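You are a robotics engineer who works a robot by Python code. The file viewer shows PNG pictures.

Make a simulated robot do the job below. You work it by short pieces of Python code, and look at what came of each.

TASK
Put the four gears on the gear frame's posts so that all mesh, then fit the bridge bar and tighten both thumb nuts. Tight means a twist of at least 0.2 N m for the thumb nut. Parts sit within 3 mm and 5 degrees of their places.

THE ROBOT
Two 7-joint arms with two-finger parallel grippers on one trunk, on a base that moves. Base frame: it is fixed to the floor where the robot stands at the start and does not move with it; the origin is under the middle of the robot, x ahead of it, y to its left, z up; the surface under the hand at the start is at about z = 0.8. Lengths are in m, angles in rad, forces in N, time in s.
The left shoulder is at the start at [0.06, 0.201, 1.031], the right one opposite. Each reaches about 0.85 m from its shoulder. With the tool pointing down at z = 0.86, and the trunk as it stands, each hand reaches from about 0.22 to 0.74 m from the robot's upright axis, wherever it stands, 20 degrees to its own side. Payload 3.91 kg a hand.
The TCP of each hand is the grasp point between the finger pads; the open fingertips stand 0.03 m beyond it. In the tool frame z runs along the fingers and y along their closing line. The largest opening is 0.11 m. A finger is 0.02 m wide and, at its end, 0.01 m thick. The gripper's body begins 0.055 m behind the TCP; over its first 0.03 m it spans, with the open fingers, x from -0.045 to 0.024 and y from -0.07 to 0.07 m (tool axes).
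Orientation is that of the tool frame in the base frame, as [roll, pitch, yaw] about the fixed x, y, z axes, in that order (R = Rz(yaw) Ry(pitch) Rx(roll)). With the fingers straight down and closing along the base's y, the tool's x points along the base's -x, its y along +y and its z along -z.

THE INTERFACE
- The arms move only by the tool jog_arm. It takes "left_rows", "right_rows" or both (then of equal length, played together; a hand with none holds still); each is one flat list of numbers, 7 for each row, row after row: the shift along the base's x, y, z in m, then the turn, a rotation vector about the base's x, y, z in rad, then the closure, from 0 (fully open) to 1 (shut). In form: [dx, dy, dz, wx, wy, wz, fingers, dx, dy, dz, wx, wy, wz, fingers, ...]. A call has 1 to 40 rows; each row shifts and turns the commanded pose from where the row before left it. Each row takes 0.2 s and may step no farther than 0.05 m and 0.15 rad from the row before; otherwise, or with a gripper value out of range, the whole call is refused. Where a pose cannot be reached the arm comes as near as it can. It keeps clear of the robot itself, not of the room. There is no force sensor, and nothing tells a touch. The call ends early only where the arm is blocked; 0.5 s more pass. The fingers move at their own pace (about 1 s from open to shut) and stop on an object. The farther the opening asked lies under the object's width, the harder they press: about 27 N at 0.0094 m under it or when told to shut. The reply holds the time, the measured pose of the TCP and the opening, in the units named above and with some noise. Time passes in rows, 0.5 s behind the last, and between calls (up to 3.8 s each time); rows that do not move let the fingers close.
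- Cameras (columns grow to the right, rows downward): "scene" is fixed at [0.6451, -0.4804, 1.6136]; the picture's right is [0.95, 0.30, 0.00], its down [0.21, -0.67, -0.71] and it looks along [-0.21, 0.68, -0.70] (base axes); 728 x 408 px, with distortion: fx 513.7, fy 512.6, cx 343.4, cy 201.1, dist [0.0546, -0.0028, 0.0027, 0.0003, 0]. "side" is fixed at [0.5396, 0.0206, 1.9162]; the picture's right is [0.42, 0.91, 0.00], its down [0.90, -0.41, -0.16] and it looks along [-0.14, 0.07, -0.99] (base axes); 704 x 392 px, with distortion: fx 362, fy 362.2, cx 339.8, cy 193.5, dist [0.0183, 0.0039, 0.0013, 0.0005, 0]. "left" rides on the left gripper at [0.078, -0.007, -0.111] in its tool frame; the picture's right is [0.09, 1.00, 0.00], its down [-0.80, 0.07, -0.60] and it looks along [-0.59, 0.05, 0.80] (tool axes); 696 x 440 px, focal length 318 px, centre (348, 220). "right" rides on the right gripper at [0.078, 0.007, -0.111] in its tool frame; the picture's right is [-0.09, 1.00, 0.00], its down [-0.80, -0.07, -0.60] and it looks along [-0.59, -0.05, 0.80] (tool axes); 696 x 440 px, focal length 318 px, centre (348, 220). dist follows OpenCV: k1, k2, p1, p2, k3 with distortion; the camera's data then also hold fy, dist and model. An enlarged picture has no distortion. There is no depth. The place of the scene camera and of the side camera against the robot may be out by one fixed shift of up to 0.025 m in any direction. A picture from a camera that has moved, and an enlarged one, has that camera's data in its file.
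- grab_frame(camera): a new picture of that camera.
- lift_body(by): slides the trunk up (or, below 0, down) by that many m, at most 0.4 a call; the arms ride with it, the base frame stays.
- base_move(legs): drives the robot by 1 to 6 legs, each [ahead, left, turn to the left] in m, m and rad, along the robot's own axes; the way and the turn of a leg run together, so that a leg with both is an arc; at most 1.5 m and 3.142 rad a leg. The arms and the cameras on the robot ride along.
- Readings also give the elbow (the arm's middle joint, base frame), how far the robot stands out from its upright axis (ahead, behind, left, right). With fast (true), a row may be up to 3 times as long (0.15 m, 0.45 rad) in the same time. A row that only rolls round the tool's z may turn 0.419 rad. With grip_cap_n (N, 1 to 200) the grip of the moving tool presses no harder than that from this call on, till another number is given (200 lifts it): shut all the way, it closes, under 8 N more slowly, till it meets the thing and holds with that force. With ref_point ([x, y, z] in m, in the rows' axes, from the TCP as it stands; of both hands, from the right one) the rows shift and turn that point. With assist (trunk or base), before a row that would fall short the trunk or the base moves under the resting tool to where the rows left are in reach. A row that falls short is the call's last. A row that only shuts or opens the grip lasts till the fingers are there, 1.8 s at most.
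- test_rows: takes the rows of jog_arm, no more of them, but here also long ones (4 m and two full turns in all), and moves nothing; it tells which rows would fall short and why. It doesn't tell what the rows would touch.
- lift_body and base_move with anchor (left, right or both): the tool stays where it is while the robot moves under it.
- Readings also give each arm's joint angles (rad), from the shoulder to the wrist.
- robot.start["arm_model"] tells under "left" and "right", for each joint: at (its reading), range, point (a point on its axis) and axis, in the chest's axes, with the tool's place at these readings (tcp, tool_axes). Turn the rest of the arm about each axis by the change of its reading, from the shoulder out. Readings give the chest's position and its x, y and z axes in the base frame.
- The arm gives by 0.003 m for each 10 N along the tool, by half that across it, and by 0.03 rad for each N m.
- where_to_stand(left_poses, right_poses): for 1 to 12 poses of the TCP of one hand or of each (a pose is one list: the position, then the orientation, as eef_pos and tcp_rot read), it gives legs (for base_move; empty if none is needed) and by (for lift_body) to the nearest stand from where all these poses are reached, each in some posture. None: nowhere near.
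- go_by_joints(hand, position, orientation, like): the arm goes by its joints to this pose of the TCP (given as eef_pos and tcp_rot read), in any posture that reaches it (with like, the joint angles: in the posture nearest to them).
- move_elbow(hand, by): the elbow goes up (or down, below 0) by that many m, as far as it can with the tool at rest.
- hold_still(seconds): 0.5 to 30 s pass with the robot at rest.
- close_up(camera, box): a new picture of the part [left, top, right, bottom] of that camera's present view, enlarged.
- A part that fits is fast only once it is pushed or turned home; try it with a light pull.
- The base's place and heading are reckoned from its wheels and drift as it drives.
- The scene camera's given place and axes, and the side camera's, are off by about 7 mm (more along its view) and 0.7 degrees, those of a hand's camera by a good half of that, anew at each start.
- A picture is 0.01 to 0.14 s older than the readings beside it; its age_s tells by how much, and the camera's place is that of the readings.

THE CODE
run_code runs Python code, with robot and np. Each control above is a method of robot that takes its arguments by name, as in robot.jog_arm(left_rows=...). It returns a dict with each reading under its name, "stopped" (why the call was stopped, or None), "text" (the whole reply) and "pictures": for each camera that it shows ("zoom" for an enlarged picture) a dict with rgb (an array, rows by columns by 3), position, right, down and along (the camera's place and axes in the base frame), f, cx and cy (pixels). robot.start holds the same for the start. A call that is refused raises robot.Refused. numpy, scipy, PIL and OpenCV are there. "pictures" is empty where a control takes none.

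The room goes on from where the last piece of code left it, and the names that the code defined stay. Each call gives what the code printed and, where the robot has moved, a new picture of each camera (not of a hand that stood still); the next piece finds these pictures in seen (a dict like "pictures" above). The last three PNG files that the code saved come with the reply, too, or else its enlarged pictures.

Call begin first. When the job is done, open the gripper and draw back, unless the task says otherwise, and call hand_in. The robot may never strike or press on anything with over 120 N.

Request:
begin()

```text
The code runs in /workdir/runs/start0.
time_s: 0.0
left_eef_pos: [0.3639, 0.375, 1.1674]
left_tcp_rot: [-3.139, -0.003, 3.141]
left_gripper_width: 0.1101
left_joint angles: [0.15, -0.007, 0.007, 1.44, -0.347, 1.651, -0.182]
left_elbow: [0.0579, 0.3152, 1.3491]
right_eef_pos: [0.3771, 0.0267, 1.1873]
right_tcp_rot: [-3.141, 0.001, 3.141]
right_gripper_width: 0.1101
right_joint angles: [1.644, -0.82, 1.754, 1.232, 0.466, 1.765, 0.246]
right_elbow: [0.0787, -0.0496, 1.3336]
trunk travel left (down, up): [-0.475, 0.115]
robot x, y, heading: [0.0017, 0.0019, 0.0]
stands out: [0.422, 0.287, 0.445, 0.287]
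chest position: [0.001, 0.0018, 1.0309]
chest axes: [[1.0, 0.0, -0.0011], [0.0, 1.0, -0.0012], [0.0011, 0.0012, 1.0]]
at 0 s; pictures: scene, right, left, side
```

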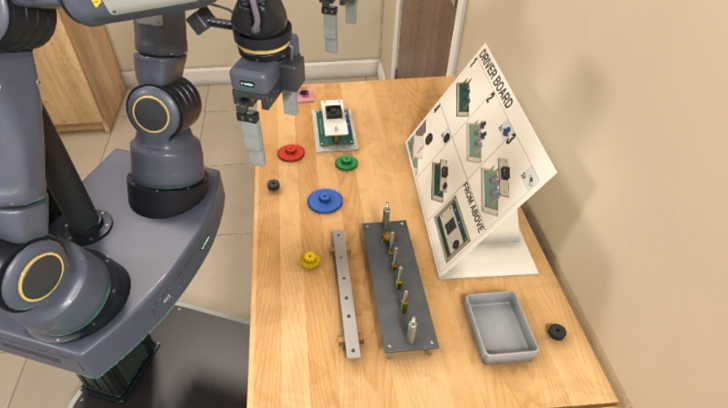

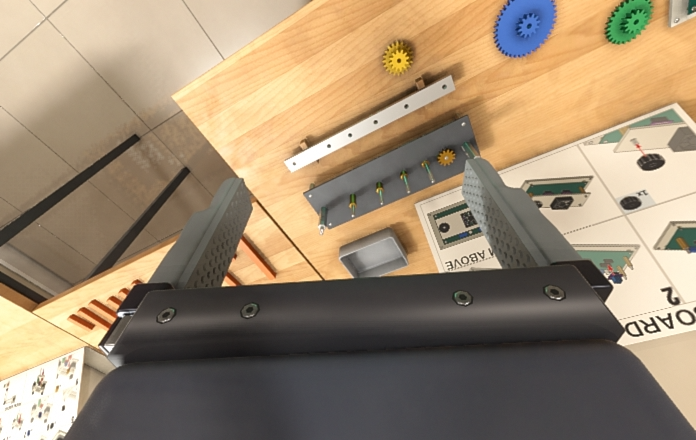

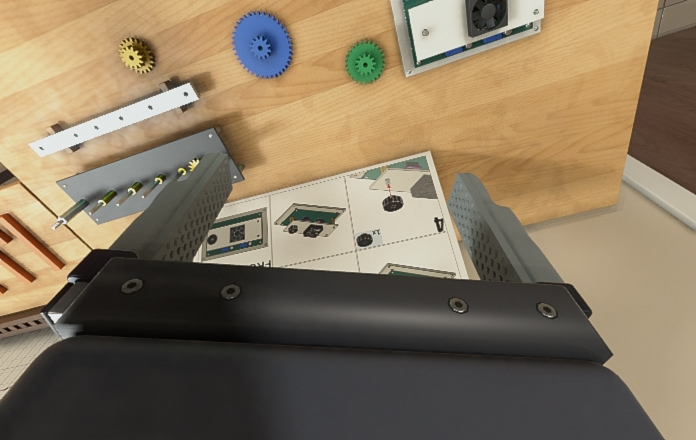

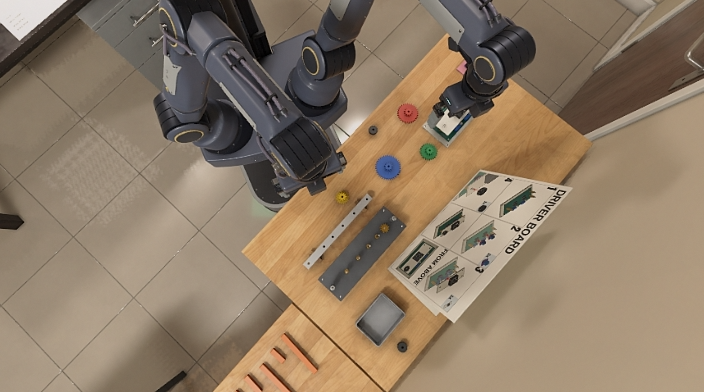

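```python
print(robot.start.keys())
print(robot.start['arm_model'])
for k,v in robot.start['pictures'].items():
    print(k,{a:b for a,b in v.items() if a!='rgb'})
r=robot.close_up(camera='scene',box=[280,180,480,380])
r=robot.close_up(camera='scene',box=[250,80,400,230])
r=robot.close_up(camera='right',box=[270,30,510,250])
print(r['text'])
```

```text
dict_keys(['stopped', 'text', 'time_s', 'left_eef_pos', 'left_tcp_rot', 'left_gripper_width', 'left_joint angles', 'left_elbow', 'right_eef_pos', 'right_tcp_rot', 'right_gripper_width', 'right_joint angles', 'right_elbow', 'trunk travel left (down, up)', 'robot x, y, heading', 'stands out', 'chest position', 'chest axes', 'pictures', 'arm_model'])
{'left': {'at': [0.15045, -0.0075, 0.00698, 1.44025, -0.34732, 1.65143, -0.18169], 'range': [[-2.25147, 2.25147], [-1.46608, 2.05949], [-2.56563, 2.56563], [0.03491, 2.6529], [-2.86234, 2.86234], [-2.00713, 2.00713], [-3.00197, 3.00197]], 'point': [[0.059, 0.1452, -0.1507], [0.0589, 0.2002, 0.0005], [0.058, 0.2348, 0.0959], [0.056, 0.3154, 0.3183], [0.1539, 0.3333, 0.3265], [0.3619, 0.3715, 0.3438], [0.3619, 0.3716, 0.2738]], 'axis': [[-0.001, 0.3418, 0.9398], [-0.1495, 0.9292, -0.3381], [0.0084, -0.3407, -0.9401], [-0.1426, 0.9301, -0.3384], [-0.9803, -0.18, -0.0819], [-0.1807, 0.9835, 0.001], [-0.0011, -0.0012, 1.0]], 'slides': [False, False, False, False, False, False, False], 'tcp': [0.3621, 0.3718, 0.1388], 'tool_axes': [[-1.0, 0.0, -0.0011], [0.0, 1.0, 0.0012], [0.0011, 0.0012, -1.0]]}, 'right': {'at': [1.64462, -0.81961, 1.75423, 1.23185, 0.46635, 1.76505, 0.24627], 'range': [[-2.25147, 2.25147], [-1.46608, 2.05949], [-2.56563, 2.56563], [0.03491, 2.6529], [-2.86234, 2.86234], [-2.00713, 2.00713], [-3.00197, 3.00197]], 'point': [[0.059, -0.1472, -0.1511], [0.0589, -0.2026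, 0.0001], [0.0642, -0.157, 0.0905], [0.0767, -0.0507, 0.3014], [0.1717, -0.0268, 0.321], [0.3735, 0.0238, 0.3627], [0.3737, 0.0239, 0.2927]], 'axis': [[0.001, 0.344, -0.939], [0.9973, -0.0692, -0.0242], [0.0529, 0.4496, 0.8917], [-0.132, 0.8882, -0.44], [0.9511, 0.2385, 0.1962], [-0.2434, 0.9699, 0.001], [0.0029, 0.0017, -1.0]], 'slides': [False, False, False, False, False, False, False], 'tcp': [0.3741, 0.0241, 0.1577], 'tool_axes': [[-1.0, 0.0003, -0.0029], [0.0003, 1.0, 0.0017], [0.0029, 0.0017, -1.0]]}}
scene {'position': array([ 0.6451, -0.4804,  1.6136]), 'right': array([0.9538, 0.3004, 0.    ]), 'down': array([ 0.2104, -0.6681, -0.7137]), 'along': array([-0.2144,  0.6808, -0.7004]), 'f': 513.7, 'cx': 343.4, 'cy': 201.1, 'fy': 512.6, 'dist': array([ 0.0546, -0.0028,  0.0027,  0.0003,  0.    ]), 'model': 'radial', 'age_s': 0.031}
right {'position': array([0.3002, 0.0345, 1.2988]), 'right': array([ 8.93e-02,  9.96e-01, -1.00e-04]), 'down': array([ 0.8009, -0.0718,  0.5944]), 'along': array([ 0.592 , -0.0532, -0.8041]), 'f': 318.2, 'cx': 348.0, 'cy': 220.0, 'age_s': 0.046}
left {'position': array([0.2862, 0.3666, 1.2791]), 'right': array([-8.840e-02,  9.961e-01, -8.000e-04]), 'down': array([0.8003, 0.0715, 0.5954]), 'along': array([ 0.5931,  0.052 , -0.8034]), 'f': 318.2, 'cx': 348.0, 'cy': 220.0, 'age_s': 0.028}
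side {'position': array([0.5396, 0.0206, 1.9162]), 'right': array([0.4197, 0.9077, 0.    ]), 'down': array([ 0.8962, -0.4144, -0.1581]), 'along': array([-0.1435,  0.0663, -0.9874]), 'f': 362.0, 'cx': 339.8, 'cy': 193.5, 'fy': 362.2, 'dist': array([0.0183, 0.0039, 0.0013, 0.0005, 0.    ]), 'model': 'radial', 'age_s': 0.027}
2.00 times; it has an f, cx and cy of its own
at 0 s; pictures: 002_zoom.png, 003_zoom.png, 004_zoom.png
```

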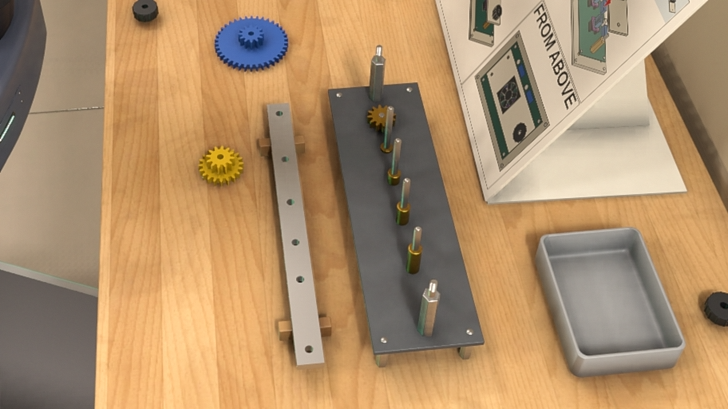

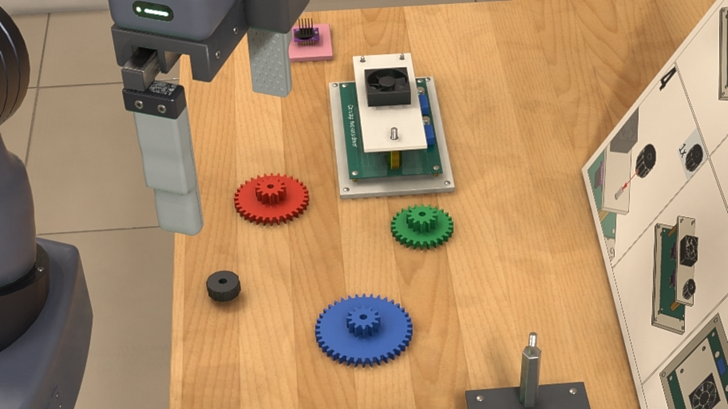

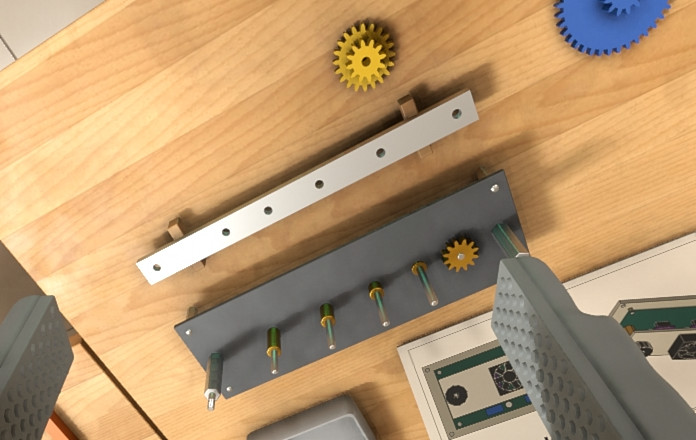

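```python
import cv2
from PIL import Image
from scipy.spatial.transform import Rotation as Rot
def ray(p,u,v):
    if 'dist' in p and p.get('dist') is not None:
        K=np.array([[p['f'],0,p['cx']],[0,p.get('fy',p['f']),p['cy']],[0,0,1]])
        x,y=cv2.undistortPoints(np.array([[[u,v]]],float),K,np.array(p['dist'],float))[0,0]
    else:
        x=(u-p['cx'])/p['f'];y=(v-p['cy'])/p.get('fy',p['f'])
    d=x*np.array(p['right'])+y*np.array(p['down'])+np.array(p['along'])
    return np.array(p['position']),d/np.linalg.norm(d)
def onz(p,u,v,z):
    o,d=ray(p,u,v);return o+d*(z-o[2])/d[2]
def proj(p,X):
    X=np.array(X,float)-p['position']
    c=np.array([X@p['right'],X@p['down'],X@p['along']])
    if 'dist' in p and p.get('dist') is not None:
        K=np.array([[p['f'],0,p['cx']],[0,p.get('fy',p['f']),p['cy']],[0,0,1]])
        return cv2.projectPoints(c.reshape(1,3),np.zeros(3),np.zeros(3),K,np.array(p['dist'],float))[0][0,0]
    return np.array([p['cx']+p['f']*c[0]/c[2],p['cy']+p.get('fy',p['f'])*c[1]/c[2]])
def tri(obs):
    A=np.zeros((3,3));b=np.zeros(3)
    for p,u,v in obs:
        o,d=ray(p,u,v);M=np.eye(3)-np.outer(d,d);A+=M;b+=M@o
    X=np.linalg.solve(A,b)
    return X,[np.round(proj(p,X)-[u,v],1) for p,u,v in obs]
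S0=robot.start['pictures']
r=robot.close_up(camera='scene',box=[350,190,450,290])
r=robot.close_up(camera='scene',box=[350,270,450,370])
r=robot.close_up(camera='side',box=[290,170,430,320])
print({a:b for a,b in r['pictures']['zoom'].items() if a!='rgb'})
for n,o in dict(yellow=[('scene',310,258),('side',342,197),('right',398,60),('left',135,56)],blue=[('scene',325,197),('side',388,167),('right',528,25),('left',260,47)],green=[('scene',346,160),('side',428,151),('right',634,23),('left',365,64)]).items():
    print(n,tri([(S0[c],u,v) for c,u,v in o]), tri([(S0[c],u,v) for c,u,v in o[2:]]))
```

```text
{'position': array([0.5396, 0.0206, 1.9162]), 'right': array([0.4197, 0.9077, 0.    ]), 'down': array([ 0.8962, -0.4144, -0.1581]), 'along': array([-0.1435,  0.0663, -0.9874]), 'f': 945.8, 'cx': 299.3, 'cy': 61.2, 'age_s': 0.027}
yellow (array([0.38924698, 0.09926106, 0.83000896]), [array([-2.6,  3.9]), array([ 0.5, -2.1]), array([4.1, 1.7]), array([-1.5,  4.9])]) (array([0.38749868, 0.09527311, 0.81719073]), [array([-0.1, -1.2]), array([0.3, 1.2])])
blue (array([0.36395371, 0.26256914, 0.83604047]), [array([-2.4,  3.8]), array([-0.5, -1.9]), array([6.3, 2.7]), array([-0.4,  5.3])]) (array([0.3610828 , 0.26031069, 0.82250907]), [array([ 0.1, -0.9]), array([0.1, 0.8])])
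green (array([0.3715398 , 0.39516253, 0.8357526 ]), [array([-1.7,  3.8]), array([-0.7, -1.3]), array([8.3, 0.6]), array([-0.4,  5.1])]) (array([0.37028213, 0.39609502, 0.82020804]), [array([ 0.4, -1.8]), array([-0.1,  1.6])])
at 0 s; pictures: 005_zoom.png, 006_zoom.png, 007_zoom.png
```

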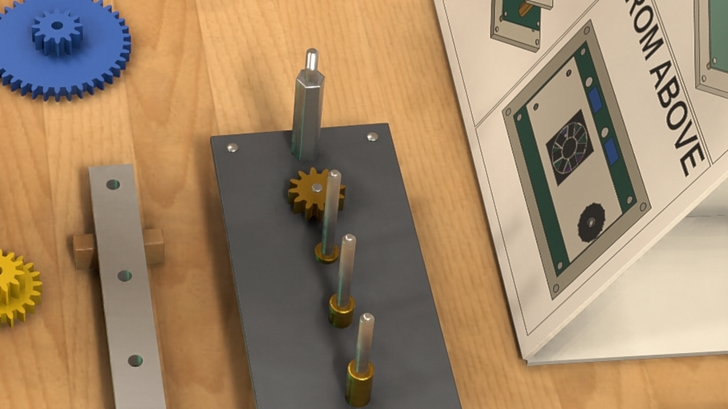

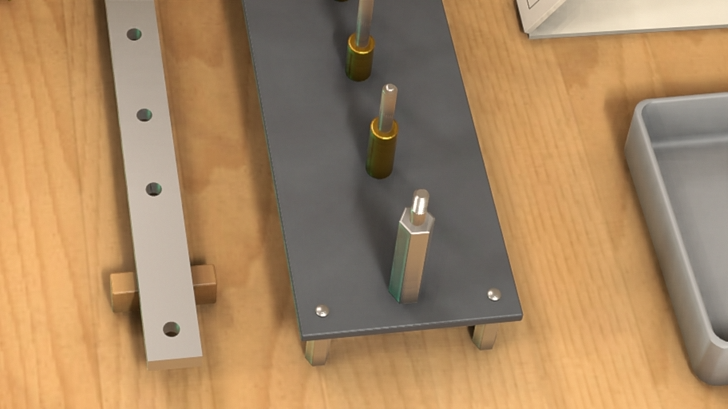

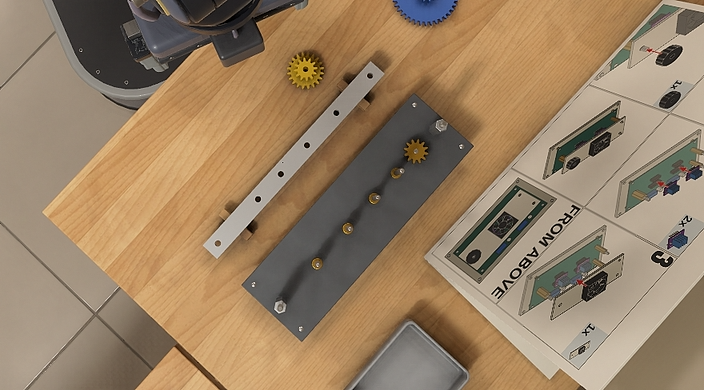

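```python
import time
r=robot.grab_frame(camera='left'); print(r['text']); print(r.keys())
def RM(rpy): return Rot.from_euler('xyz',rpy).as_matrix()
def Rdown(yaw=0.,tilt=0.):
    # yaw 0: tool x = -X, y=+Y. tilt>0: fingers lean towards tool +x (camera looks more straight down)
    return Rot.from_euler('z',yaw).as_matrix()@Rot.from_euler('y',tilt).as_matrix()@np.diag([-1.,1,-1])
for n,(u,v,z) in dict(red=(407,113,.815),nut1=(373,130,.81),nut2=(402,346,.81),yellow=(342,197,.82),blue=(388,167,.82),green=(428,151,.82),pA=(388,217,.88),pB=(333,288,.88),sheet_tl=(573,186,1.05),sheet_tr=(454,322,1.05),sheet_bl=(388,268,.81)).items():
    print(n,onz(S0['side'],u,v,z).round(3))
print(tri([(S0['side'],573,186),(S0['scene'],486,43)]))
print(tri([(S0['side'],454,322),(S0['scene'],556,172)]))
print(tri([(S0['side'],388,268),(S0['scene'],440,277)]))
print(tri([(S0['side'],402,346),(S0['scene'],557,329)]))
print(tri([(S0['side'],373,130),(S0['scene'],273,184)]))
print(tri([(S0['side'],388,217),(S0['scene'],387,202)]))
print(tri([(S0['side'],333,288),(S0['scene'],413,318)]))
```

```text
taken
dict_keys(['stopped', 'text', 'taken', 'pictures'])
red [0.233 0.398 0.815]
nut1 [0.237 0.277 0.81 ]
nut2 [0.858 0.071 0.81 ]
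yellow [0.393 0.096 0.82 ]
blue [0.367 0.265 0.82 ]
green [0.374 0.4   0.82 ]
pA [0.509 0.187 0.88 ]
pB [ 0.622 -0.038  0.88 ]
sheet_tl [0.633 0.597 1.05 ]
sheet_tr [0.792 0.191 1.05 ]
sheet_bl [0.644 0.131 0.81 ]
(array([0.62780239, 0.56891765, 1.09174106]), [array([-0.1, -0.1]), array([ 0.1, -0. ])])
(array([0.77668526, 0.18163836, 1.09530598]), [array([-0.6, -0.9]), array([ 1.5, -0.1])])
(array([0.6405164, 0.1274081, 0.8469201]), [array([-0.,  0.]), array([-0., -0.])])
(array([0.84184249, 0.06843132, 0.86300976]), [array([-0.2, -0.3]), array([0.6, 0. ])])
(array([0.24779776, 0.26746808, 0.84928275]), [array([-0.1, -0.1]), array([ 0.2, -0. ])])
(array([0.51622428, 0.17501643, 0.96048375]), [array([1.1, 1.6]), array([-2.8, -0.3])])
(array([ 0.61631131, -0.03519287,  0.94028467]), [array([-0.2, -0.3]), array([0.7, 0. ])])
at 0 s; pictures: none, as the robot has not moved
```

```python
ST={}
def upd(r):
    if 'left_eef_pos' in r:
        ST.update({k:v for k,v in r.items() if k not in('pictures','text')})
    return r
upd(robot.start)
GR={'left':0.,'right':0.}
def pose(h): return np.array(ST[h+'_eef_pos']),RM(ST[h+'_tcp_rot'])
def mkrows(p0,R0,p1,R1,g,step=0.04,astep=0.13):
    dp=np.array(p1)-p0; w=Rot.from_matrix(R1@R0.T).as_rotvec()
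    n=int(max(1,np.ceil(np.linalg.norm(dp)/step),np.ceil(np.linalg.norm(w)/astep)))
    return [list(dp/n)+list(w/n)+[g] for i in range(n)]
def jog(h,rows,**kw):
    r=None
    for i in range(0,len(rows),40):
        r=upd(robot.jog_arm(**{h+'_rows':[float(x) for row in rows[i:i+40] for x in row]},**kw))
        if r['stopped']: print('STOPPED',r['stopped']);break
    GR[h]=rows[-1][6]
    return r
def test(h,p1,R1):
    p0,R0=pose(h);rows=mkrows(p0,R0,p1,R1,GR[h])
    return robot.test_rows(**{h+'_rows':[float(x) for row in rows[:40] for x in row]})['text']
def move(h,p1,R1=None,g=None,step=0.04,astep=0.13,**kw):
    p0,R0=pose(h)
    if R1 is None:R1=R0
    if g is None:g=GR[h]
    r=jog(h,mkrows(p0,R0,p1,R1,g,step,astep),**kw)
    p,R=pose(h)
    print(h,'at',p.round(4),'err mm',((p-p1)*1000).round(1),'rot err',Rot.from_matrix(R@R1.T).as_rotvec().round(3),'w',ST[h+'_gripper_width'])
    return r
print(test('left',[0.36,0.33,0.95],Rdown(0)))
r=move('left',[0.36,0.33,0.95],Rdown(0))
print(r['text'])
print({k:{a:b for a,b in v.items() if a!='rgb'} for k,v in r['pictures'].items()})
for i in range(4):
    r=upd(robot.hold_still(seconds=0.5));print(r['left_eef_pos'],r['left_tcp_rot'],r['left_joint angles'],r['chest position'])
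```

```text
every row is in reach
left at [0.3592 0.3297 0.9513] err mm [-0.8 -0.3  1.3] rot err [ 0.001 -0.004  0.003] w 0.1101
time_s: 2.3
left_eef_pos: [0.3592, 0.3297, 0.9513]
left_tcp_rot: [3.141, 0.004, -3.139]
left_gripper_width: 0.1101
left_joint angles: [0.199, 0.14, -0.056, 2.019, -0.415, 0.93, -0.012]
left_elbow: [0.1052, 0.3231, 1.34]
right_eef_pos: [0.3771, 0.0264, 1.1872]
right_tcp_rot: [-3.14, 0.001, 3.141]
right_gripper_width: 0.1101
right_joint angles: [1.644, -0.82, 1.754, 1.232, 0.466, 1.766, 0.246]
right_elbow: [0.0787, -0.0496, 1.3336]
left joints allow a turn about the tool's z of: [2.967, -3.142]
trunk travel left (down, up): [-0.475, 0.115]
robot x, y, heading: [0.0017, 0.0019, 0.0]
stands out: [0.422, 0.287, 0.4, 0.287]
chest position: [0.0011, 0.0017, 1.0309]
chest axes: [[1.0, 0.0, -0.0011], [0.0, 1.0, -0.0011], [0.0011, 0.0011, 1.0]]
{}
[0.3595, 0.3297, 0.9511] [3.141, 0.003, -3.141] [0.201, 0.14, -0.056, 2.019, -0.415, 0.932, -0.012] [0.0011, 0.0017, 1.0309]
[0.3595, 0.3297, 0.9511] [3.141, 0.003, -3.141] [0.201, 0.14, -0.056, 2.019, -0.415, 0.932, -0.012] [0.0011, 0.0018, 1.0309]
[0.3595, 0.3297, 0.9511] [3.141, 0.003, -3.141] [0.201, 0.14, -0.056, 2.019, -0.415, 0.932, -0.012] [0.0011, 0.0018, 1.0309]
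[0.3595, 0.3297, 0.9511] [3.141, 0.003, -3.141] [0.201, 0.14, -0.056, 2.019, -0.415, 0.932, -0.012] [0.0011, 0.0018, 1.0309]
at 4 s; pictures: scene, left, side
```

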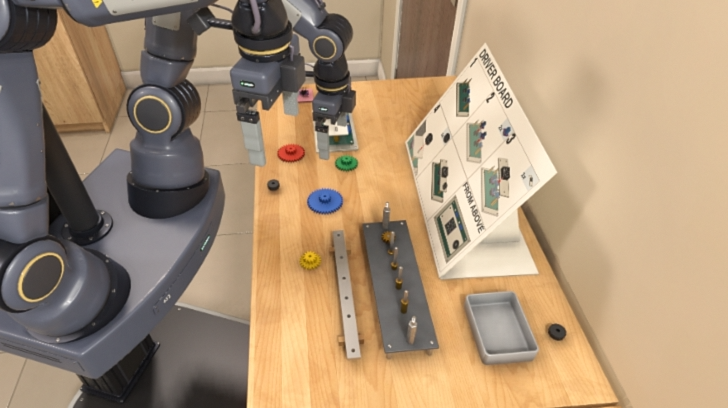

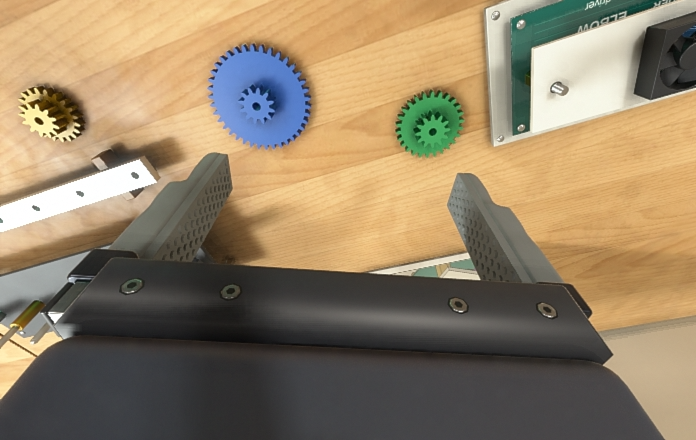

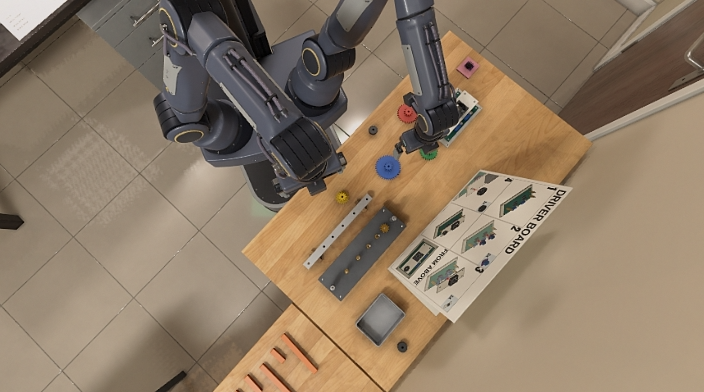

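```python
import pickle
move('right',[0.40,-0.25,1.12],Rdown(0))
VIEWS={'left':[],'right':[]}
def snap(h,keep=True):
    upd(robot.hold_still(seconds=0.5))
    p=robot.grab_frame(camera=h)['pictures'][h]
    p=dict(p);p['tp'],p['tR']=pose(h);p['hand']=h;p['q']=ST[h+'_joint angles']
    if keep:VIEWS[h].append(p)
    return p
c=np.array([0.35,0.31])
for yaw,tilt,z,off in [(0,0,.95,(0.04,0)),(0,0.3,.96,(0.0,-0.03)),(0.6,0.0,.95,(0.03,0.02)),(1.2,0,.96,(0.01,0.02)),(1.8,0,.95,(-0.01,0.0)),(2.4,0,.96,(-0.03,0.0)),(1.2,0.2,1.0,(0.0,-0.02)),(-0.6,0,.94,(0.03,-0.03)),(-1.2,0,.96,(0.01,-0.04)),(-1.8,0,.95,(0,-0.04)),(-2.4,0,.96,(-0.02,-0.03)),(-1.2,0.25,1.0,(0,0)),(0,0,1.02,(0.05,0))]:
    move('left',[c[0]+off[0],c[1]+off[1],z],Rdown(yaw,tilt))
    p=snap('left')
    print('  cam in tool',(p['tR'].T@(p['position']-p['tp'])).round(4),(p['tR'].T@p['along']).round(4))
def sheet(ps,name,n=3,s=0.66):
    ims=[cv2.resize(p['rgb'],None,fx=s,fy=s,interpolation=cv2.INTER_AREA) for p in ps]
    while len(ims)%n: ims.append(np.zeros_like(ims[0]))
    Image.fromarray(np.vstack([np.hstack(ims[i:i+n]) for i in range(0,len(ims),n)])).save(name)
sheet(VIEWS['left'],'views.png')
```

```text
right at [ 0.3992 -0.2515  1.1213] err mm [-0.8 -1.5  1.3] rot err [-0.002 -0.001 -0.001] w 0.1101
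left at [0.391  0.3092 0.9489] err mm [ 1.  -0.8 -1.1] rot err [ 0.001 -0.003  0.001] w 0.1101
  cam in tool [ 0.0795 -0.0087 -0.1114] [-0.5912  0.051   0.8049]
left at [0.3493 0.2813 0.9621] err mm [-0.7  1.3  2.1] rot err [-0.002  0.004 -0.   ] w 0.1101
  cam in tool [ 0.0774 -0.0079 -0.1121] [-0.5911  0.0523  0.8049]
left at [0.38   0.3284 0.9491] err mm [ 0.  -1.6 -0.9] rot err [-0.002 -0.004  0.007] w 0.1101
  cam in tool [ 0.078  -0.0084 -0.1121] [-0.5927  0.0526  0.8036]
left at [0.3613 0.3301 0.9608] err mm [1.3 0.1 0.8] rot err [-0.004  0.002  0.003] w 0.1101
  cam in tool [ 0.0794 -0.0056 -0.112 ] [-0.594   0.0521  0.8028]
left at [0.3396 0.3122 0.9491] err mm [-0.4  2.2 -0.9] rot err [0.006 0.002 0.001] w 0.1101
  cam in tool [ 0.0802 -0.0052 -0.1121] [-0.5938  0.0536  0.8028]
left at [0.3196 0.3101 0.9594] err mm [-0.4  0.1 -0.6] rot err [0.001 0.002 0.004] w 0.1101
  cam in tool [ 0.079  -0.0058 -0.1128] [-0.5941  0.0531  0.8026]
left at [0.3482 0.2887 1.0011] err mm [-1.8 -1.3  1.1] rot err [-0.002  0.001 -0.005] w 0.1101
  cam in tool [ 0.0791 -0.0074 -0.1128] [-0.5905  0.0517  0.8055]
left at [0.3787 0.2785 0.9409] err mm [-1.3 -1.5  0.9] rot err [ 0.006  0.001 -0.004] w 0.1101
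  cam in tool [ 0.0775 -0.0055 -0.1108] [-0.5913  0.0494  0.8049]
left at [0.3615 0.2702 0.9598] err mm [ 1.5  0.2 -0.2] rot err [-0.004  0.008  0.   ] w 0.1101
  cam in tool [ 0.0772 -0.0075 -0.1105] [-0.5898  0.0507  0.806 ]
left at [0.3508 0.27   0.9503] err mm [0.8 0.  0.3] rot err [ 0.001  0.003 -0.006] w 0.1101
  cam in tool [ 0.0776 -0.0078 -0.1113] [-0.5919  0.0529  0.8043]
left at [0.3283 0.2805 0.9592] err mm [-1.7  0.5 -0.8] rot err [-0.007 -0.005 -0.001] w 0.1101
  cam in tool [ 0.0782 -0.006  -0.1116] [-0.5919  0.0507  0.8045]
left at [0.3502 0.3091 1.0018] err mm [ 0.2 -0.9  1.8] rot err [ 0.002  0.003 -0.002] w 0.1101
  cam in tool [ 0.078  -0.0066 -0.1113] [-0.5928  0.0528  0.8036]
left at [0.3991 0.3085 1.0189] err mm [-0.9 -1.5 -1.1] rot err [-0.001  0.006 -0.001] w 0.1101
  cam in tool [ 0.08   -0.0067 -0.111 ] [-0.5938  0.0514  0.803 ]
at 37 s; pictures: scene, right, left, side, views.png
```

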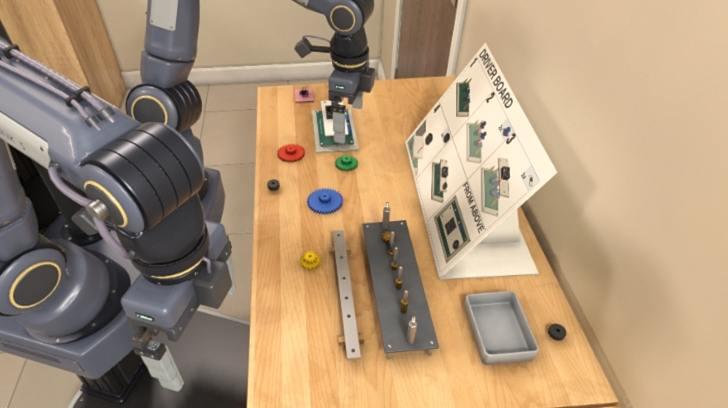

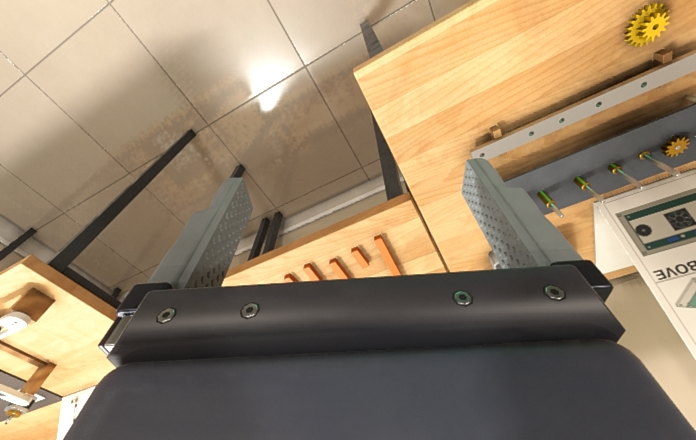

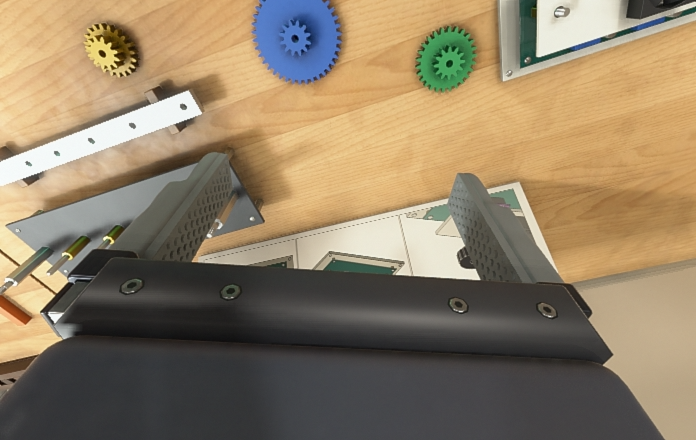

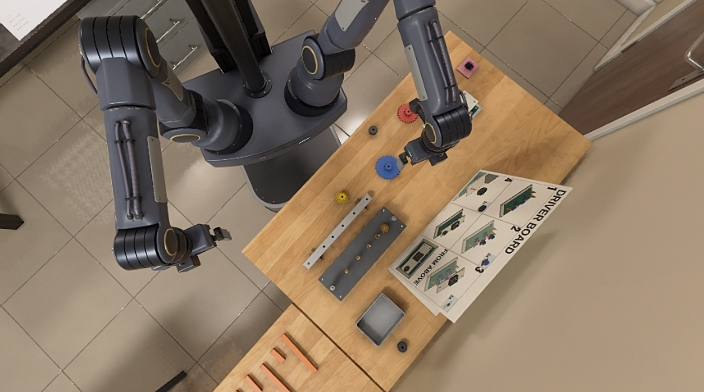

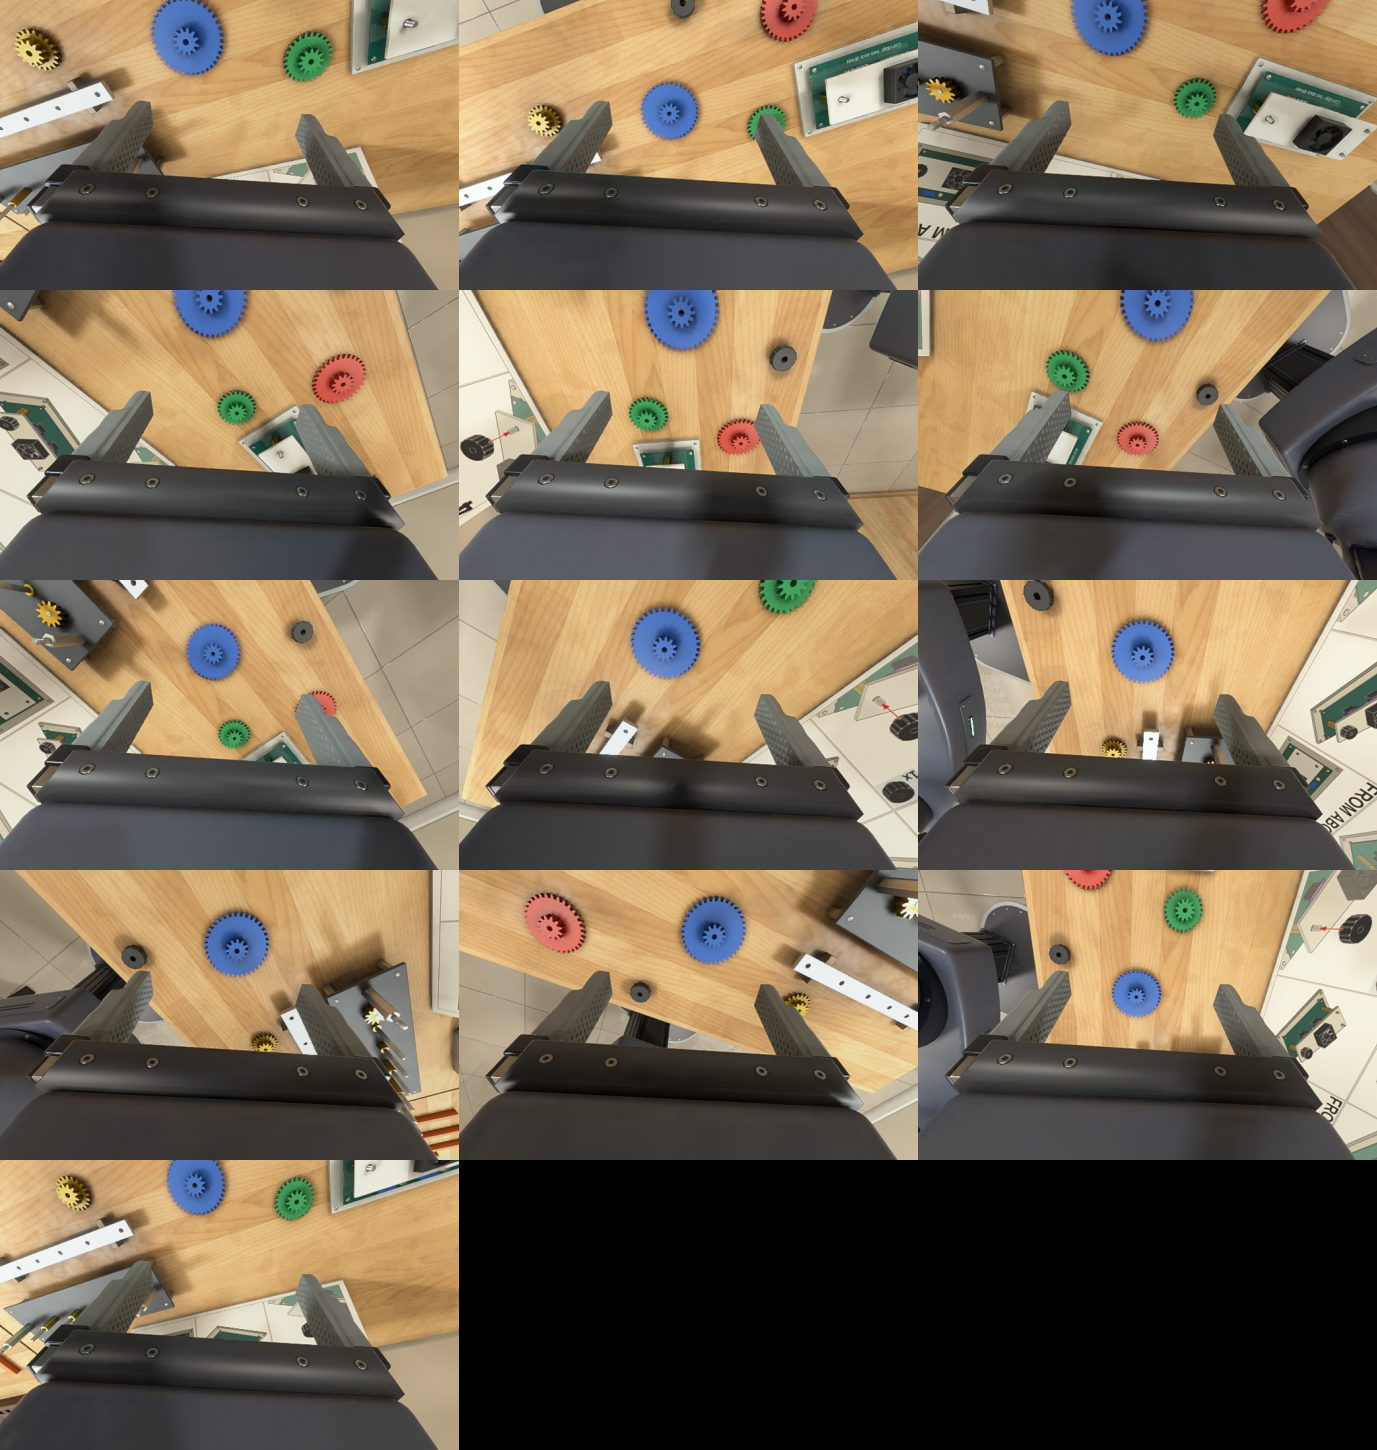

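```python
from scipy.optimize import least_squares
from scipy.sparse import lil_matrix
def camR(p): return np.stack([p['right'],p['down'],p['along']],1)
def projN(p,X):
    c=(np.asarray(X)-p['position'])@camR(p)
    return np.stack([p['cx']+p['f']*c[...,0]/c[...,2],p['cy']+p['f']*c[...,1]/c[...,2]],-1),c[...,2]
def handmask(h):
    m=np.full((440,696),255,np.uint8)
    if h=='left':
        poly=[(0,440),(0,395),(35,315),(70,255),(110,235),(150,185),(200,145),(238,145),(238,195),(205,250),(465,265),(440,205),(450,165),(485,168),(525,205),(570,275),(600,290),(625,360),(670,440)]
    else:
        poly=[(20,440),(90,350),(110,285),(150,265),(185,205),(225,170),(255,172),(258,215),(230,278),(480,258),(458,190),(460,150),(495,152),(545,190),(590,250),(620,280),(640,345),(696,400),(696,440)]
    cv2.fillPoly(m,[np.array(poly)],0);return m
def ortho(p,z,x0,x1,y0,y1,res,mask=None):
    # rows: x from x1 (top) to x0 ; cols: y from y1 (left) to y0
    xs=np.arange(x1,x0,-res);ys=np.arange(y1,y0,-res)
    X=np.stack(list(np.meshgrid(xs,ys,indexing='ij'))+[np.full((len(xs),len(ys)),z)],-1)
    uv,d=projN(p,X);uv[d<0.01]=-100;uv=uv.astype(np.float32)
    im=cv2.remap(p['rgb'],uv[...,0],uv[...,1],cv2.INTER_CUBIC)
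    m=cv2.remap(mask if mask is not None else np.full(p['rgb'].shape[:2],255,np.uint8),uv[...,0],uv[...,1],cv2.INTER_NEAREST)
    return im,m,uv,X
def tracks(V,h,box,z=0.81,res=0.0006):
    sift=cv2.SIFT_create(contrastThreshold=0.012)
    F=[]
    for p in V:
        im,m,uv,X=ortho(p,z,*box,res,handmask(h))
        g=cv2.cvtColor(im,cv2.COLOR_RGB2GRAY)
        m=cv2.erode(m,np.ones((15,15),np.uint8))
        k=sift.detect(g,m)
        k=[a for a in k if a.size<25]
        seen_=set();kk=[]
        for a in k:
            key=(round(a.pt[0],1),round(a.pt[1],1))
            if key in seen_:continue
            seen_.add(key);a.angle=0;kk.append(a)
        k,d=sift.compute(g,kk)
        pts=np.array([a.pt for a in k],np.float32)-0.25
        u=cv2.remap(uv,pts[:,:1],pts[:,1:],cv2.INTER_LINEAR)[:,0]
        F.append((pts,d,u))
    M=[]
    for i in range(len(V)):
        for j in range(i+1,len(V)):
            D=np.linalg.norm(F[i][0][:,None]-F[j][0][None],axis=2)*res
            a,b=F[i][1],F[j][1]
            dd=np.sqrt(np.maximum((a*a).sum(1)[:,None]+(b*b).sum(1)[None]-2*a@b.T,0));dd[D>0.03]=1e4
            o=np.argsort(dd,1)[:,:2];ii=np.arange(len(a))
            ok=(dd[ii,o[:,0]]<0.72*dd[ii,o[:,1]])&(dd[ii,o[:,0]]<260)&(dd.argmin(0)[o[:,0]]==ii)
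            for q in ii[ok]:M.append((i,j,*F[i][2][q],*F[j][2][o[q,0]]))
    return np.array(M)
ML=tracks(VIEWS['left'],'left',(0.15,0.65,0.0,0.6));print(ML.shape)
def epi(Cs,Rs,M,f=318.2):
    i=M[:,0].astype(int);j=M[:,1].astype(int)
    def d(k,uv):
        v=np.c_[(uv[:,0]-348)/f,(uv[:,1]-220)/f,np.ones(len(uv))];v=np.einsum('nij,nj->ni',Rs[k],v);return v/np.linalg.norm(v,axis=1)[:,None]
    a=d(i,M[:,2:4]);b=d(j,M[:,4:6]);w=Cs[j]-Cs[i];n=np.cross(a,b);nn=np.linalg.norm(n,axis=1)
    s=(np.cross(w,b)*n).sum(1)/nn**2;t=(np.cross(w,a)*n).sum(1)/nn**2
    X=(Cs[i]+a*s[:,None]+Cs[j]+b*t[:,None])/2
    wn=w/np.linalg.norm(w,axis=1)[:,None]
    e=(wn*n).sum(1)/np.sqrt(np.linalg.norm(np.cross(wn,a),axis=1)**2+np.linalg.norm(np.cross(wn,b),axis=1)**2)*f
    return e,X
def poses(V,x,mode):
    Cs=[];Rs=[]
    for p in V:
        if mode=='cam': C=p['position'];R=camR(p)
        else:
            C=p['tp']+p['tR']@CN[p['hand']][0];R=p['tR']@CN[p['hand']][1]
        Cs.append(C+R@x[:3]);Rs.append(R@Rot.from_rotvec(x[3:6]).as_matrix())
    return np.array(Cs),np.array(Rs)
CN={}
def nominal(h):
    V=VIEWS[h]
    CN[h]=(np.mean([p['tR'].T@(p['position']-p['tp']) for p in V],0),Rot.from_matrix([p['tR'].T@camR(p) for p in V]).mean().as_matrix())
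nominal('left')
for mode in('cam','tcp'):
    s=least_squares(lambda x:epi(*poses(VIEWS['left'],x,mode),ML)[0],np.zeros(6),loss='cauchy',f_scale=0.7,x_scale=0.01)
    e,X=epi(*poses(VIEWS['left'],s.x,mode),ML)
    print(mode,s.x.round(4),'med',np.median(abs(e)),'before',np.median(abs(epi(*poses(VIEWS['left'],np.zeros(6),mode),ML)[0])),np.percentile(X[abs(e)<1,2],[10,25,50,75,90]))
```

```text
(36524, 6)
cam [ 0.0026 -0.0016  0.0027  0.0026  0.0004  0.0018] med 0.5055755211812556 before 2.315512861924258 [0.79130848 0.79652549 0.80006634 0.8045451  0.81224631]
tcp [ 0.003   0.0028  0.0004  0.0082  0.0008 -0.0002] med 0.4236381196839202 before 2.308505083555047 [0.8008635  0.80391595 0.80724411 0.81031687 0.81776535]
at 37 s; pictures: none, as the robot has not moved
```

```python
def freeBA(V,M,nmax=9000):
    n=len(V)
    C0,R0=poses(V,np.zeros(6),'tcp')
    e,X=epi(*poses(V,np.array([0.003,0.002,0.001,0.005,0,0]),'tcp'),M)
    M=M[abs(e)<5];M=M[np.random.RandomState(0).permutation(len(M))[:nmax]]
    def get(x):
        d=x[6:].reshape(n,6)
        return C0+d[:,:3],Rot.from_rotvec(d[:,3:]).as_matrix()@R0
    def pri(x,mode):
        C,R=get(x);Cm,Rm=poses(V,x[:6],mode)
        return np.c_[C-Cm,Rot.from_matrix(R@Rm.transpose(0,2,1)).as_rotvec()]
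    def f(x):
        C,R=get(x);e,X=epi(C,R,M)
        e=np.sign(e)*np.sqrt(np.log1p((e/0.3)**2))
        return np.r_[e,(pri(x,'tcp')/np.array([.001]*3+[.003]*3)).ravel()*.7,(pri(x,'cam')/np.array([.001]*3+[.003]*3)).ravel()*.7]
    s=least_squares(f,np.zeros(6+6*n),x_scale=0.001,max_nfev=40)
    C,R=get(s.x);e,X=epi(C,R,M)
    return s.x,C,R,e,X,pri(s.x,'tcp'),pri(s.x,'cam')
np.set_printoptions(suppress=True,linewidth=160)
x,C,R,e,X,pt,pc=freeBA(VIEWS['left'],ML)
print(x[:6].round(4),np.median(abs(e)),np.percentile(X[abs(e)<.5,2],[10,25,50,75,90]))
print((np.c_[pt,pc]*1000).round(1));print((np.c_[pt,pc]*1000).std(0).round(2))
g=(abs(e)<.5)&(abs(X[:,2]-np.median(X[:,2]))<0.004)
print(np.linalg.lstsq(np.c_[X[g,0]-.35,X[g,1]-.3,np.ones(g.sum())],X[g,2],rcond=None)[0])
```

```text
[ 0.0027 -0.0004  0.0007  0.0031  0.0021 -0.0011] 0.08525317529271369 [0.79827048 0.79931722 0.80005425 0.80104791 0.80601753]
[[-0.6 -0.5  0.1 -0.   1.7 -1.8  0.3  1.4  0.3 -0.5  0.3  0.4]
 [ 0.9 -0.5 -0.6 -0.6  0.6  0.9 -0.3  0.5 -0.7  0.  -0.6 -2.1]
 [ 0.9 -0.2  0.3  0.5  0.7 -0.1 -0.4  0.7 -0.1  0.2  1.4 -1.6]
 [-1.  -0.  -0.7  0.5 -1.4  2.7  0.5  0.3 -1.1 -1.3  0.5  0.8]
 [-0.4 -1.3  0.3  0.4  2.3 -1.1  0.8  0.7 -0.1 -0.8 -1.1  0.1]
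 [-0.4 -1.1  1.   1.4  0.3 -0.3 -0.1 -0.  -0.1  1.1 -2.6 -0.1]
 [ 0.3 -0.6 -0.  -1.   1.4  0.7 -0.1 -0.1 -1.3  1.1  0.6  1. ]
 [ 1.  -0.  -0.1 -1.9  0.9 -1.4 -0.7 -0.6  0.7 -0.5 -1.4 -0.7]
 [-0.2 -0.4  0.1 -0.3  0.3 -0.6 -0.1  1.1  1.3 -3.2 -0.9  1.2]
 [-1.5 -0.1 -0.  -0.  -1.6 -0.3 -0.3  0.6  0.4  0.   0.4  0.6]
 [ 1.  -0.6  0.1  1.7  0.6  0.7  0.8  0.3  0.2 -0.4 -0.7 -0.6]
 [-0.8 -0.3 -0.4 -0.3 -1.6 -0.5 -1.2  0.   0.1 -0.2  0.2  1.1]
 [ 0.1  0.4 -0.2  0.2 -0.8  0.9  1.5  0.2  0.5  1.6  1.3 -0.2]]
[0.8  0.43 0.43 0.9  1.21 1.15 0.68 0.51 0.67 1.16 1.08 0.98]
[-0.00040299 -0.00089886  0.7999652 ]
at 37 s; pictures: none, as the robot has not moved
```

```python
XL=x[:6].copy()
n0=len(VIEWS['left'])
for px,py,z,yaw,tilt in [(0.50,0.16,0.98,0.46,0),(0.55,0.07,0.98,0.46,0),(0.59,-0.01,0.98,0.46,0),(0.50,0.03,0.97,0.46,0.1),(0.45,0.10,0.95,0.46,0),(0.53,0.08,0.99,1.5,0),(0.53,0.13,0.98,2.0,0),(0.56,0.04,0.98,2.03,0),(0.54,0.08,0.99,-0.4,0),(0.54,0.10,0.98,-1.1,0),(0.57,0.02,0.98,-1.1,0),(0.48,0.05,0.97,-1.1,0)]:
    move('left',[px,py,z],Rdown(yaw,tilt))
    p=snap('left')
sheet(VIEWS['left'][n0:],'views.png')
```

```text
left at [0.5005 0.1618 0.9812] err mm [0.5 1.8 1.2] rot err [ 0.007 -0.003  0.002] w 0.1101
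left at [0.5505 0.071  0.9795] err mm [ 0.5  1.  -0.5] rot err [-0.001 -0.002  0.001] w 0.1101
left at [ 0.5912 -0.0109  0.9813] err mm [ 1.2 -0.9  1.3] rot err [0.001 0.002 0.003] w 0.1101
left at [0.4985 0.0319 0.9715] err mm [-1.5  1.9  1.5] rot err [-0.003  0.004 -0.   ] w 0.1101
left at [0.4497 0.0991 0.9494] err mm [-0.3 -0.9 -0.6] rot err [-0.004  0.002  0.001] w 0.1101
left at [0.5318 0.0801 0.9896] err mm [ 1.8  0.1 -0.4] rot err [ 0.007 -0.002 -0.004] w 0.1101
left at [0.53   0.1301 0.9823] err mm [0.  0.1 2.3] rot err [-0.001  0.001  0.002] w 0.1101
left at [0.5579 0.0409 0.9802] err mm [-2.1  0.9  0.2] rot err [-0.006 -0.005 -0.003] w 0.1101
left at [0.5432 0.0774 0.9898] err mm [ 3.2 -2.6 -0.2] rot err [-0.005  0.002  0.004] w 0.1101
left at [0.5382 0.1008 0.9776] err mm [-1.8  0.8 -2.4] rot err [-0.005 -0.004 -0.005] w 0.1101
left at [0.5702 0.0192 0.9799] err mm [ 0.2 -0.8 -0.1] rot err [ 0.006 -0.    -0.004] w 0.1101
left at [0.4801 0.0507 0.9674] err mm [ 0.1  0.7 -2.6] rot err [-0.001  0.001  0.006] w 0.1101
at 62 s; pictures: scene, left, side, views.png
```

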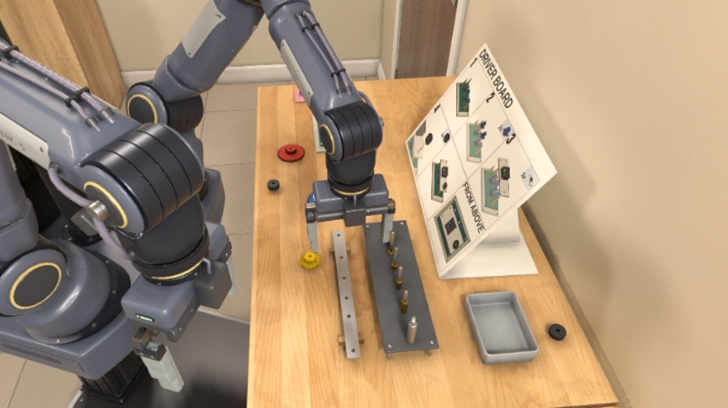

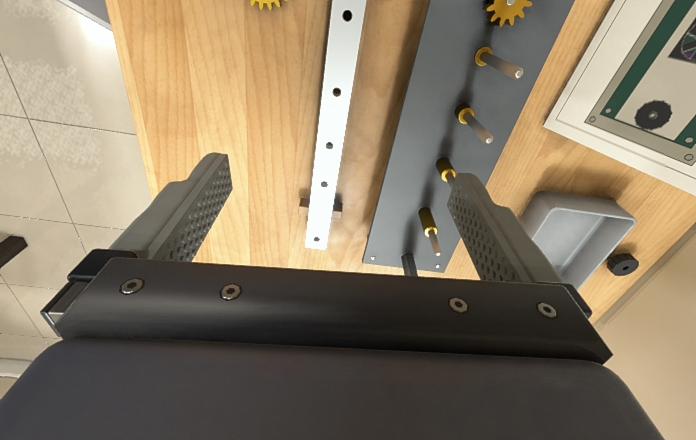

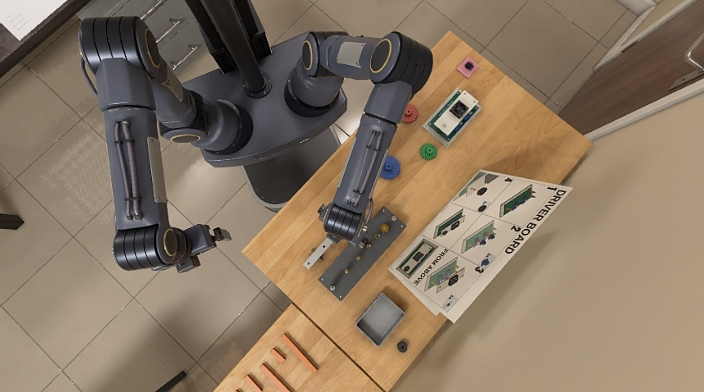

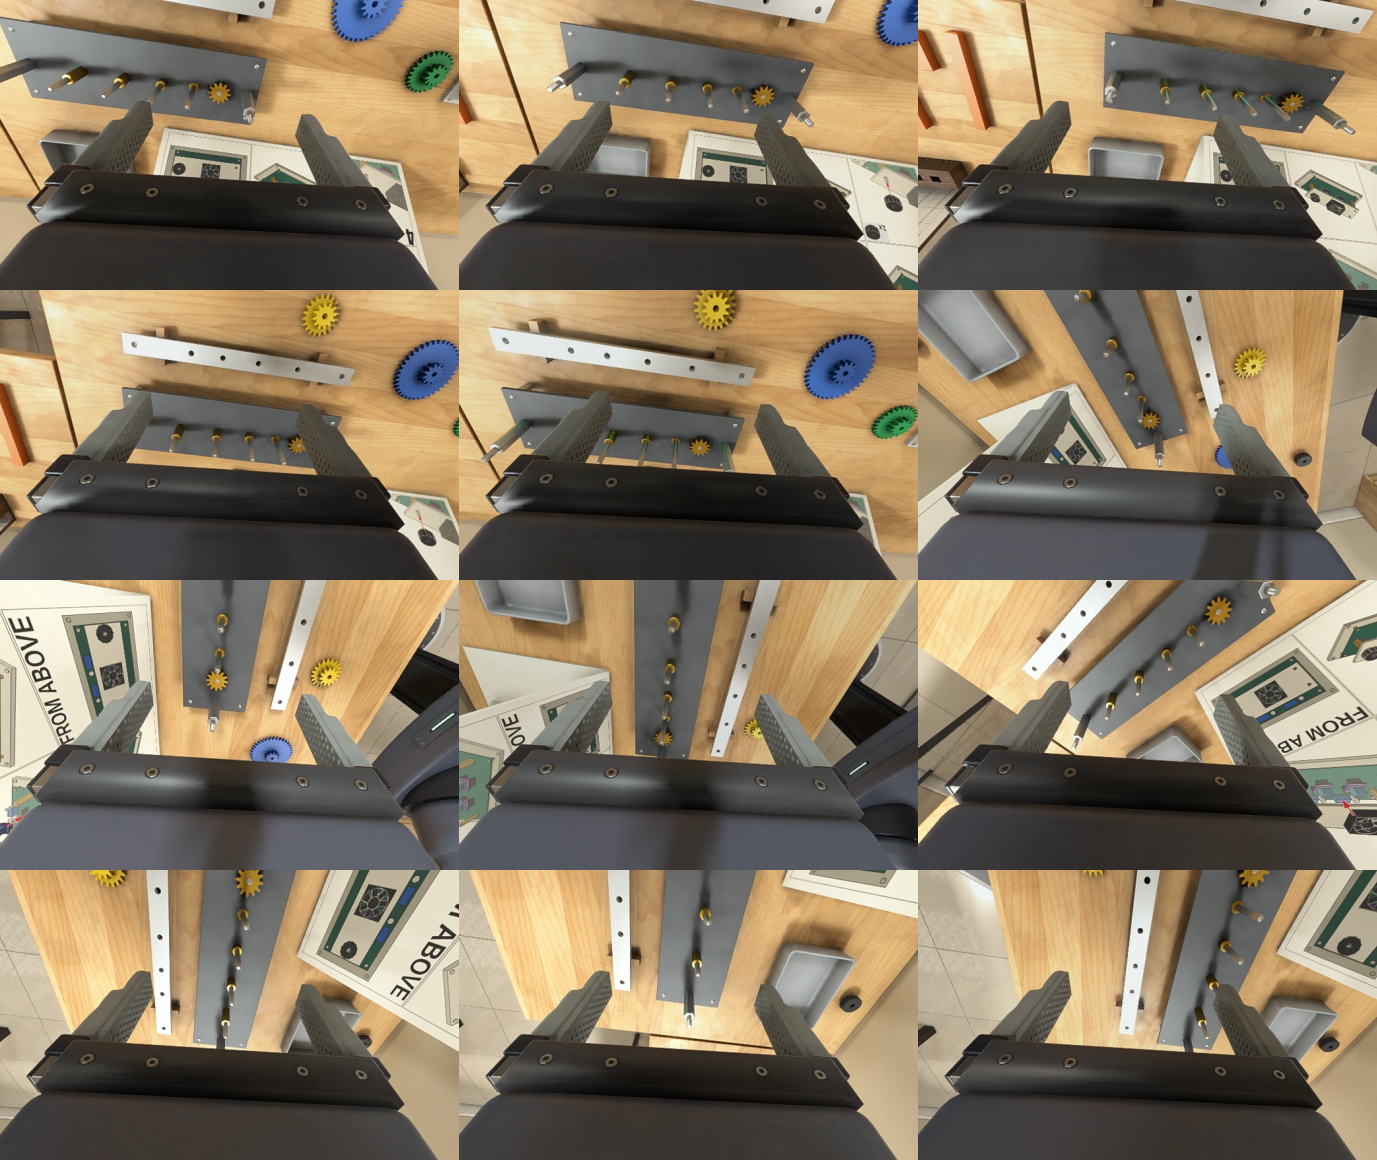

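```python
t0=time.time()
V=VIEWS['left']
ML=tracks(V,'left',(0.15,0.80,-0.2,0.6),z=0.8);print(ML.shape,time.time()-t0)
x,C,R,e,X,pt,pc=freeBA(V,ML,nmax=14000)
print(time.time()-t0)
print(x[:6].round(4),np.median(abs(e)),np.percentile(X[abs(e)<.5,2],[10,25,50,75,90]))
print((np.c_[pt,pc]*1000).std(0).round(2))
g=(abs(e)<.5)&(abs(X[:,2]-np.median(X[:,2]))<0.002)
print(np.linalg.lstsq(np.c_[X[g,0]-.35,X[g,1]-.3,np.ones(g.sum())],X[g,2],rcond=None)[0])
XL=x[:6].copy()
def withpose(p,C,R):
    q=dict(p);q['position']=C;q['right'],q['down'],q['along']=R.T;return q
VL=[withpose(p,C[i],R[i]) for i,p in enumerate(V)]
def mosaic(V,z,box,res):
    L=[]
    for p in V:
        im,m,uv,X=ortho(p,z,*box,res,handmask(p['hand']));a=im.astype(np.float32);a[m==0]=np.nan;L.append(a)
    return np.nan_to_num(np.nanmedian(L,0)).astype(np.uint8)
import warnings;warnings.filterwarnings('ignore')
Image.fromarray(mosaic(VL,0.8,(0.15,0.80,-0.2,0.6),0.0007)).save('m0.png')
```

```text
(66096, 6) 175.34001922607422
200.9134485721588
[ 0.0027 -0.0003  0.0005  0.0031  0.0016 -0.0003] 0.07319270611620479 [0.79906153 0.79984563 0.80030207 0.8010047  0.80537907]
[0.69 0.41 0.66 0.97 0.96 1.   0.66 0.54 0.62 1.1  1.09 0.96]
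[-0.00020063 -0.00063529  0.80024288]
at 62 s; pictures: m0.png
```

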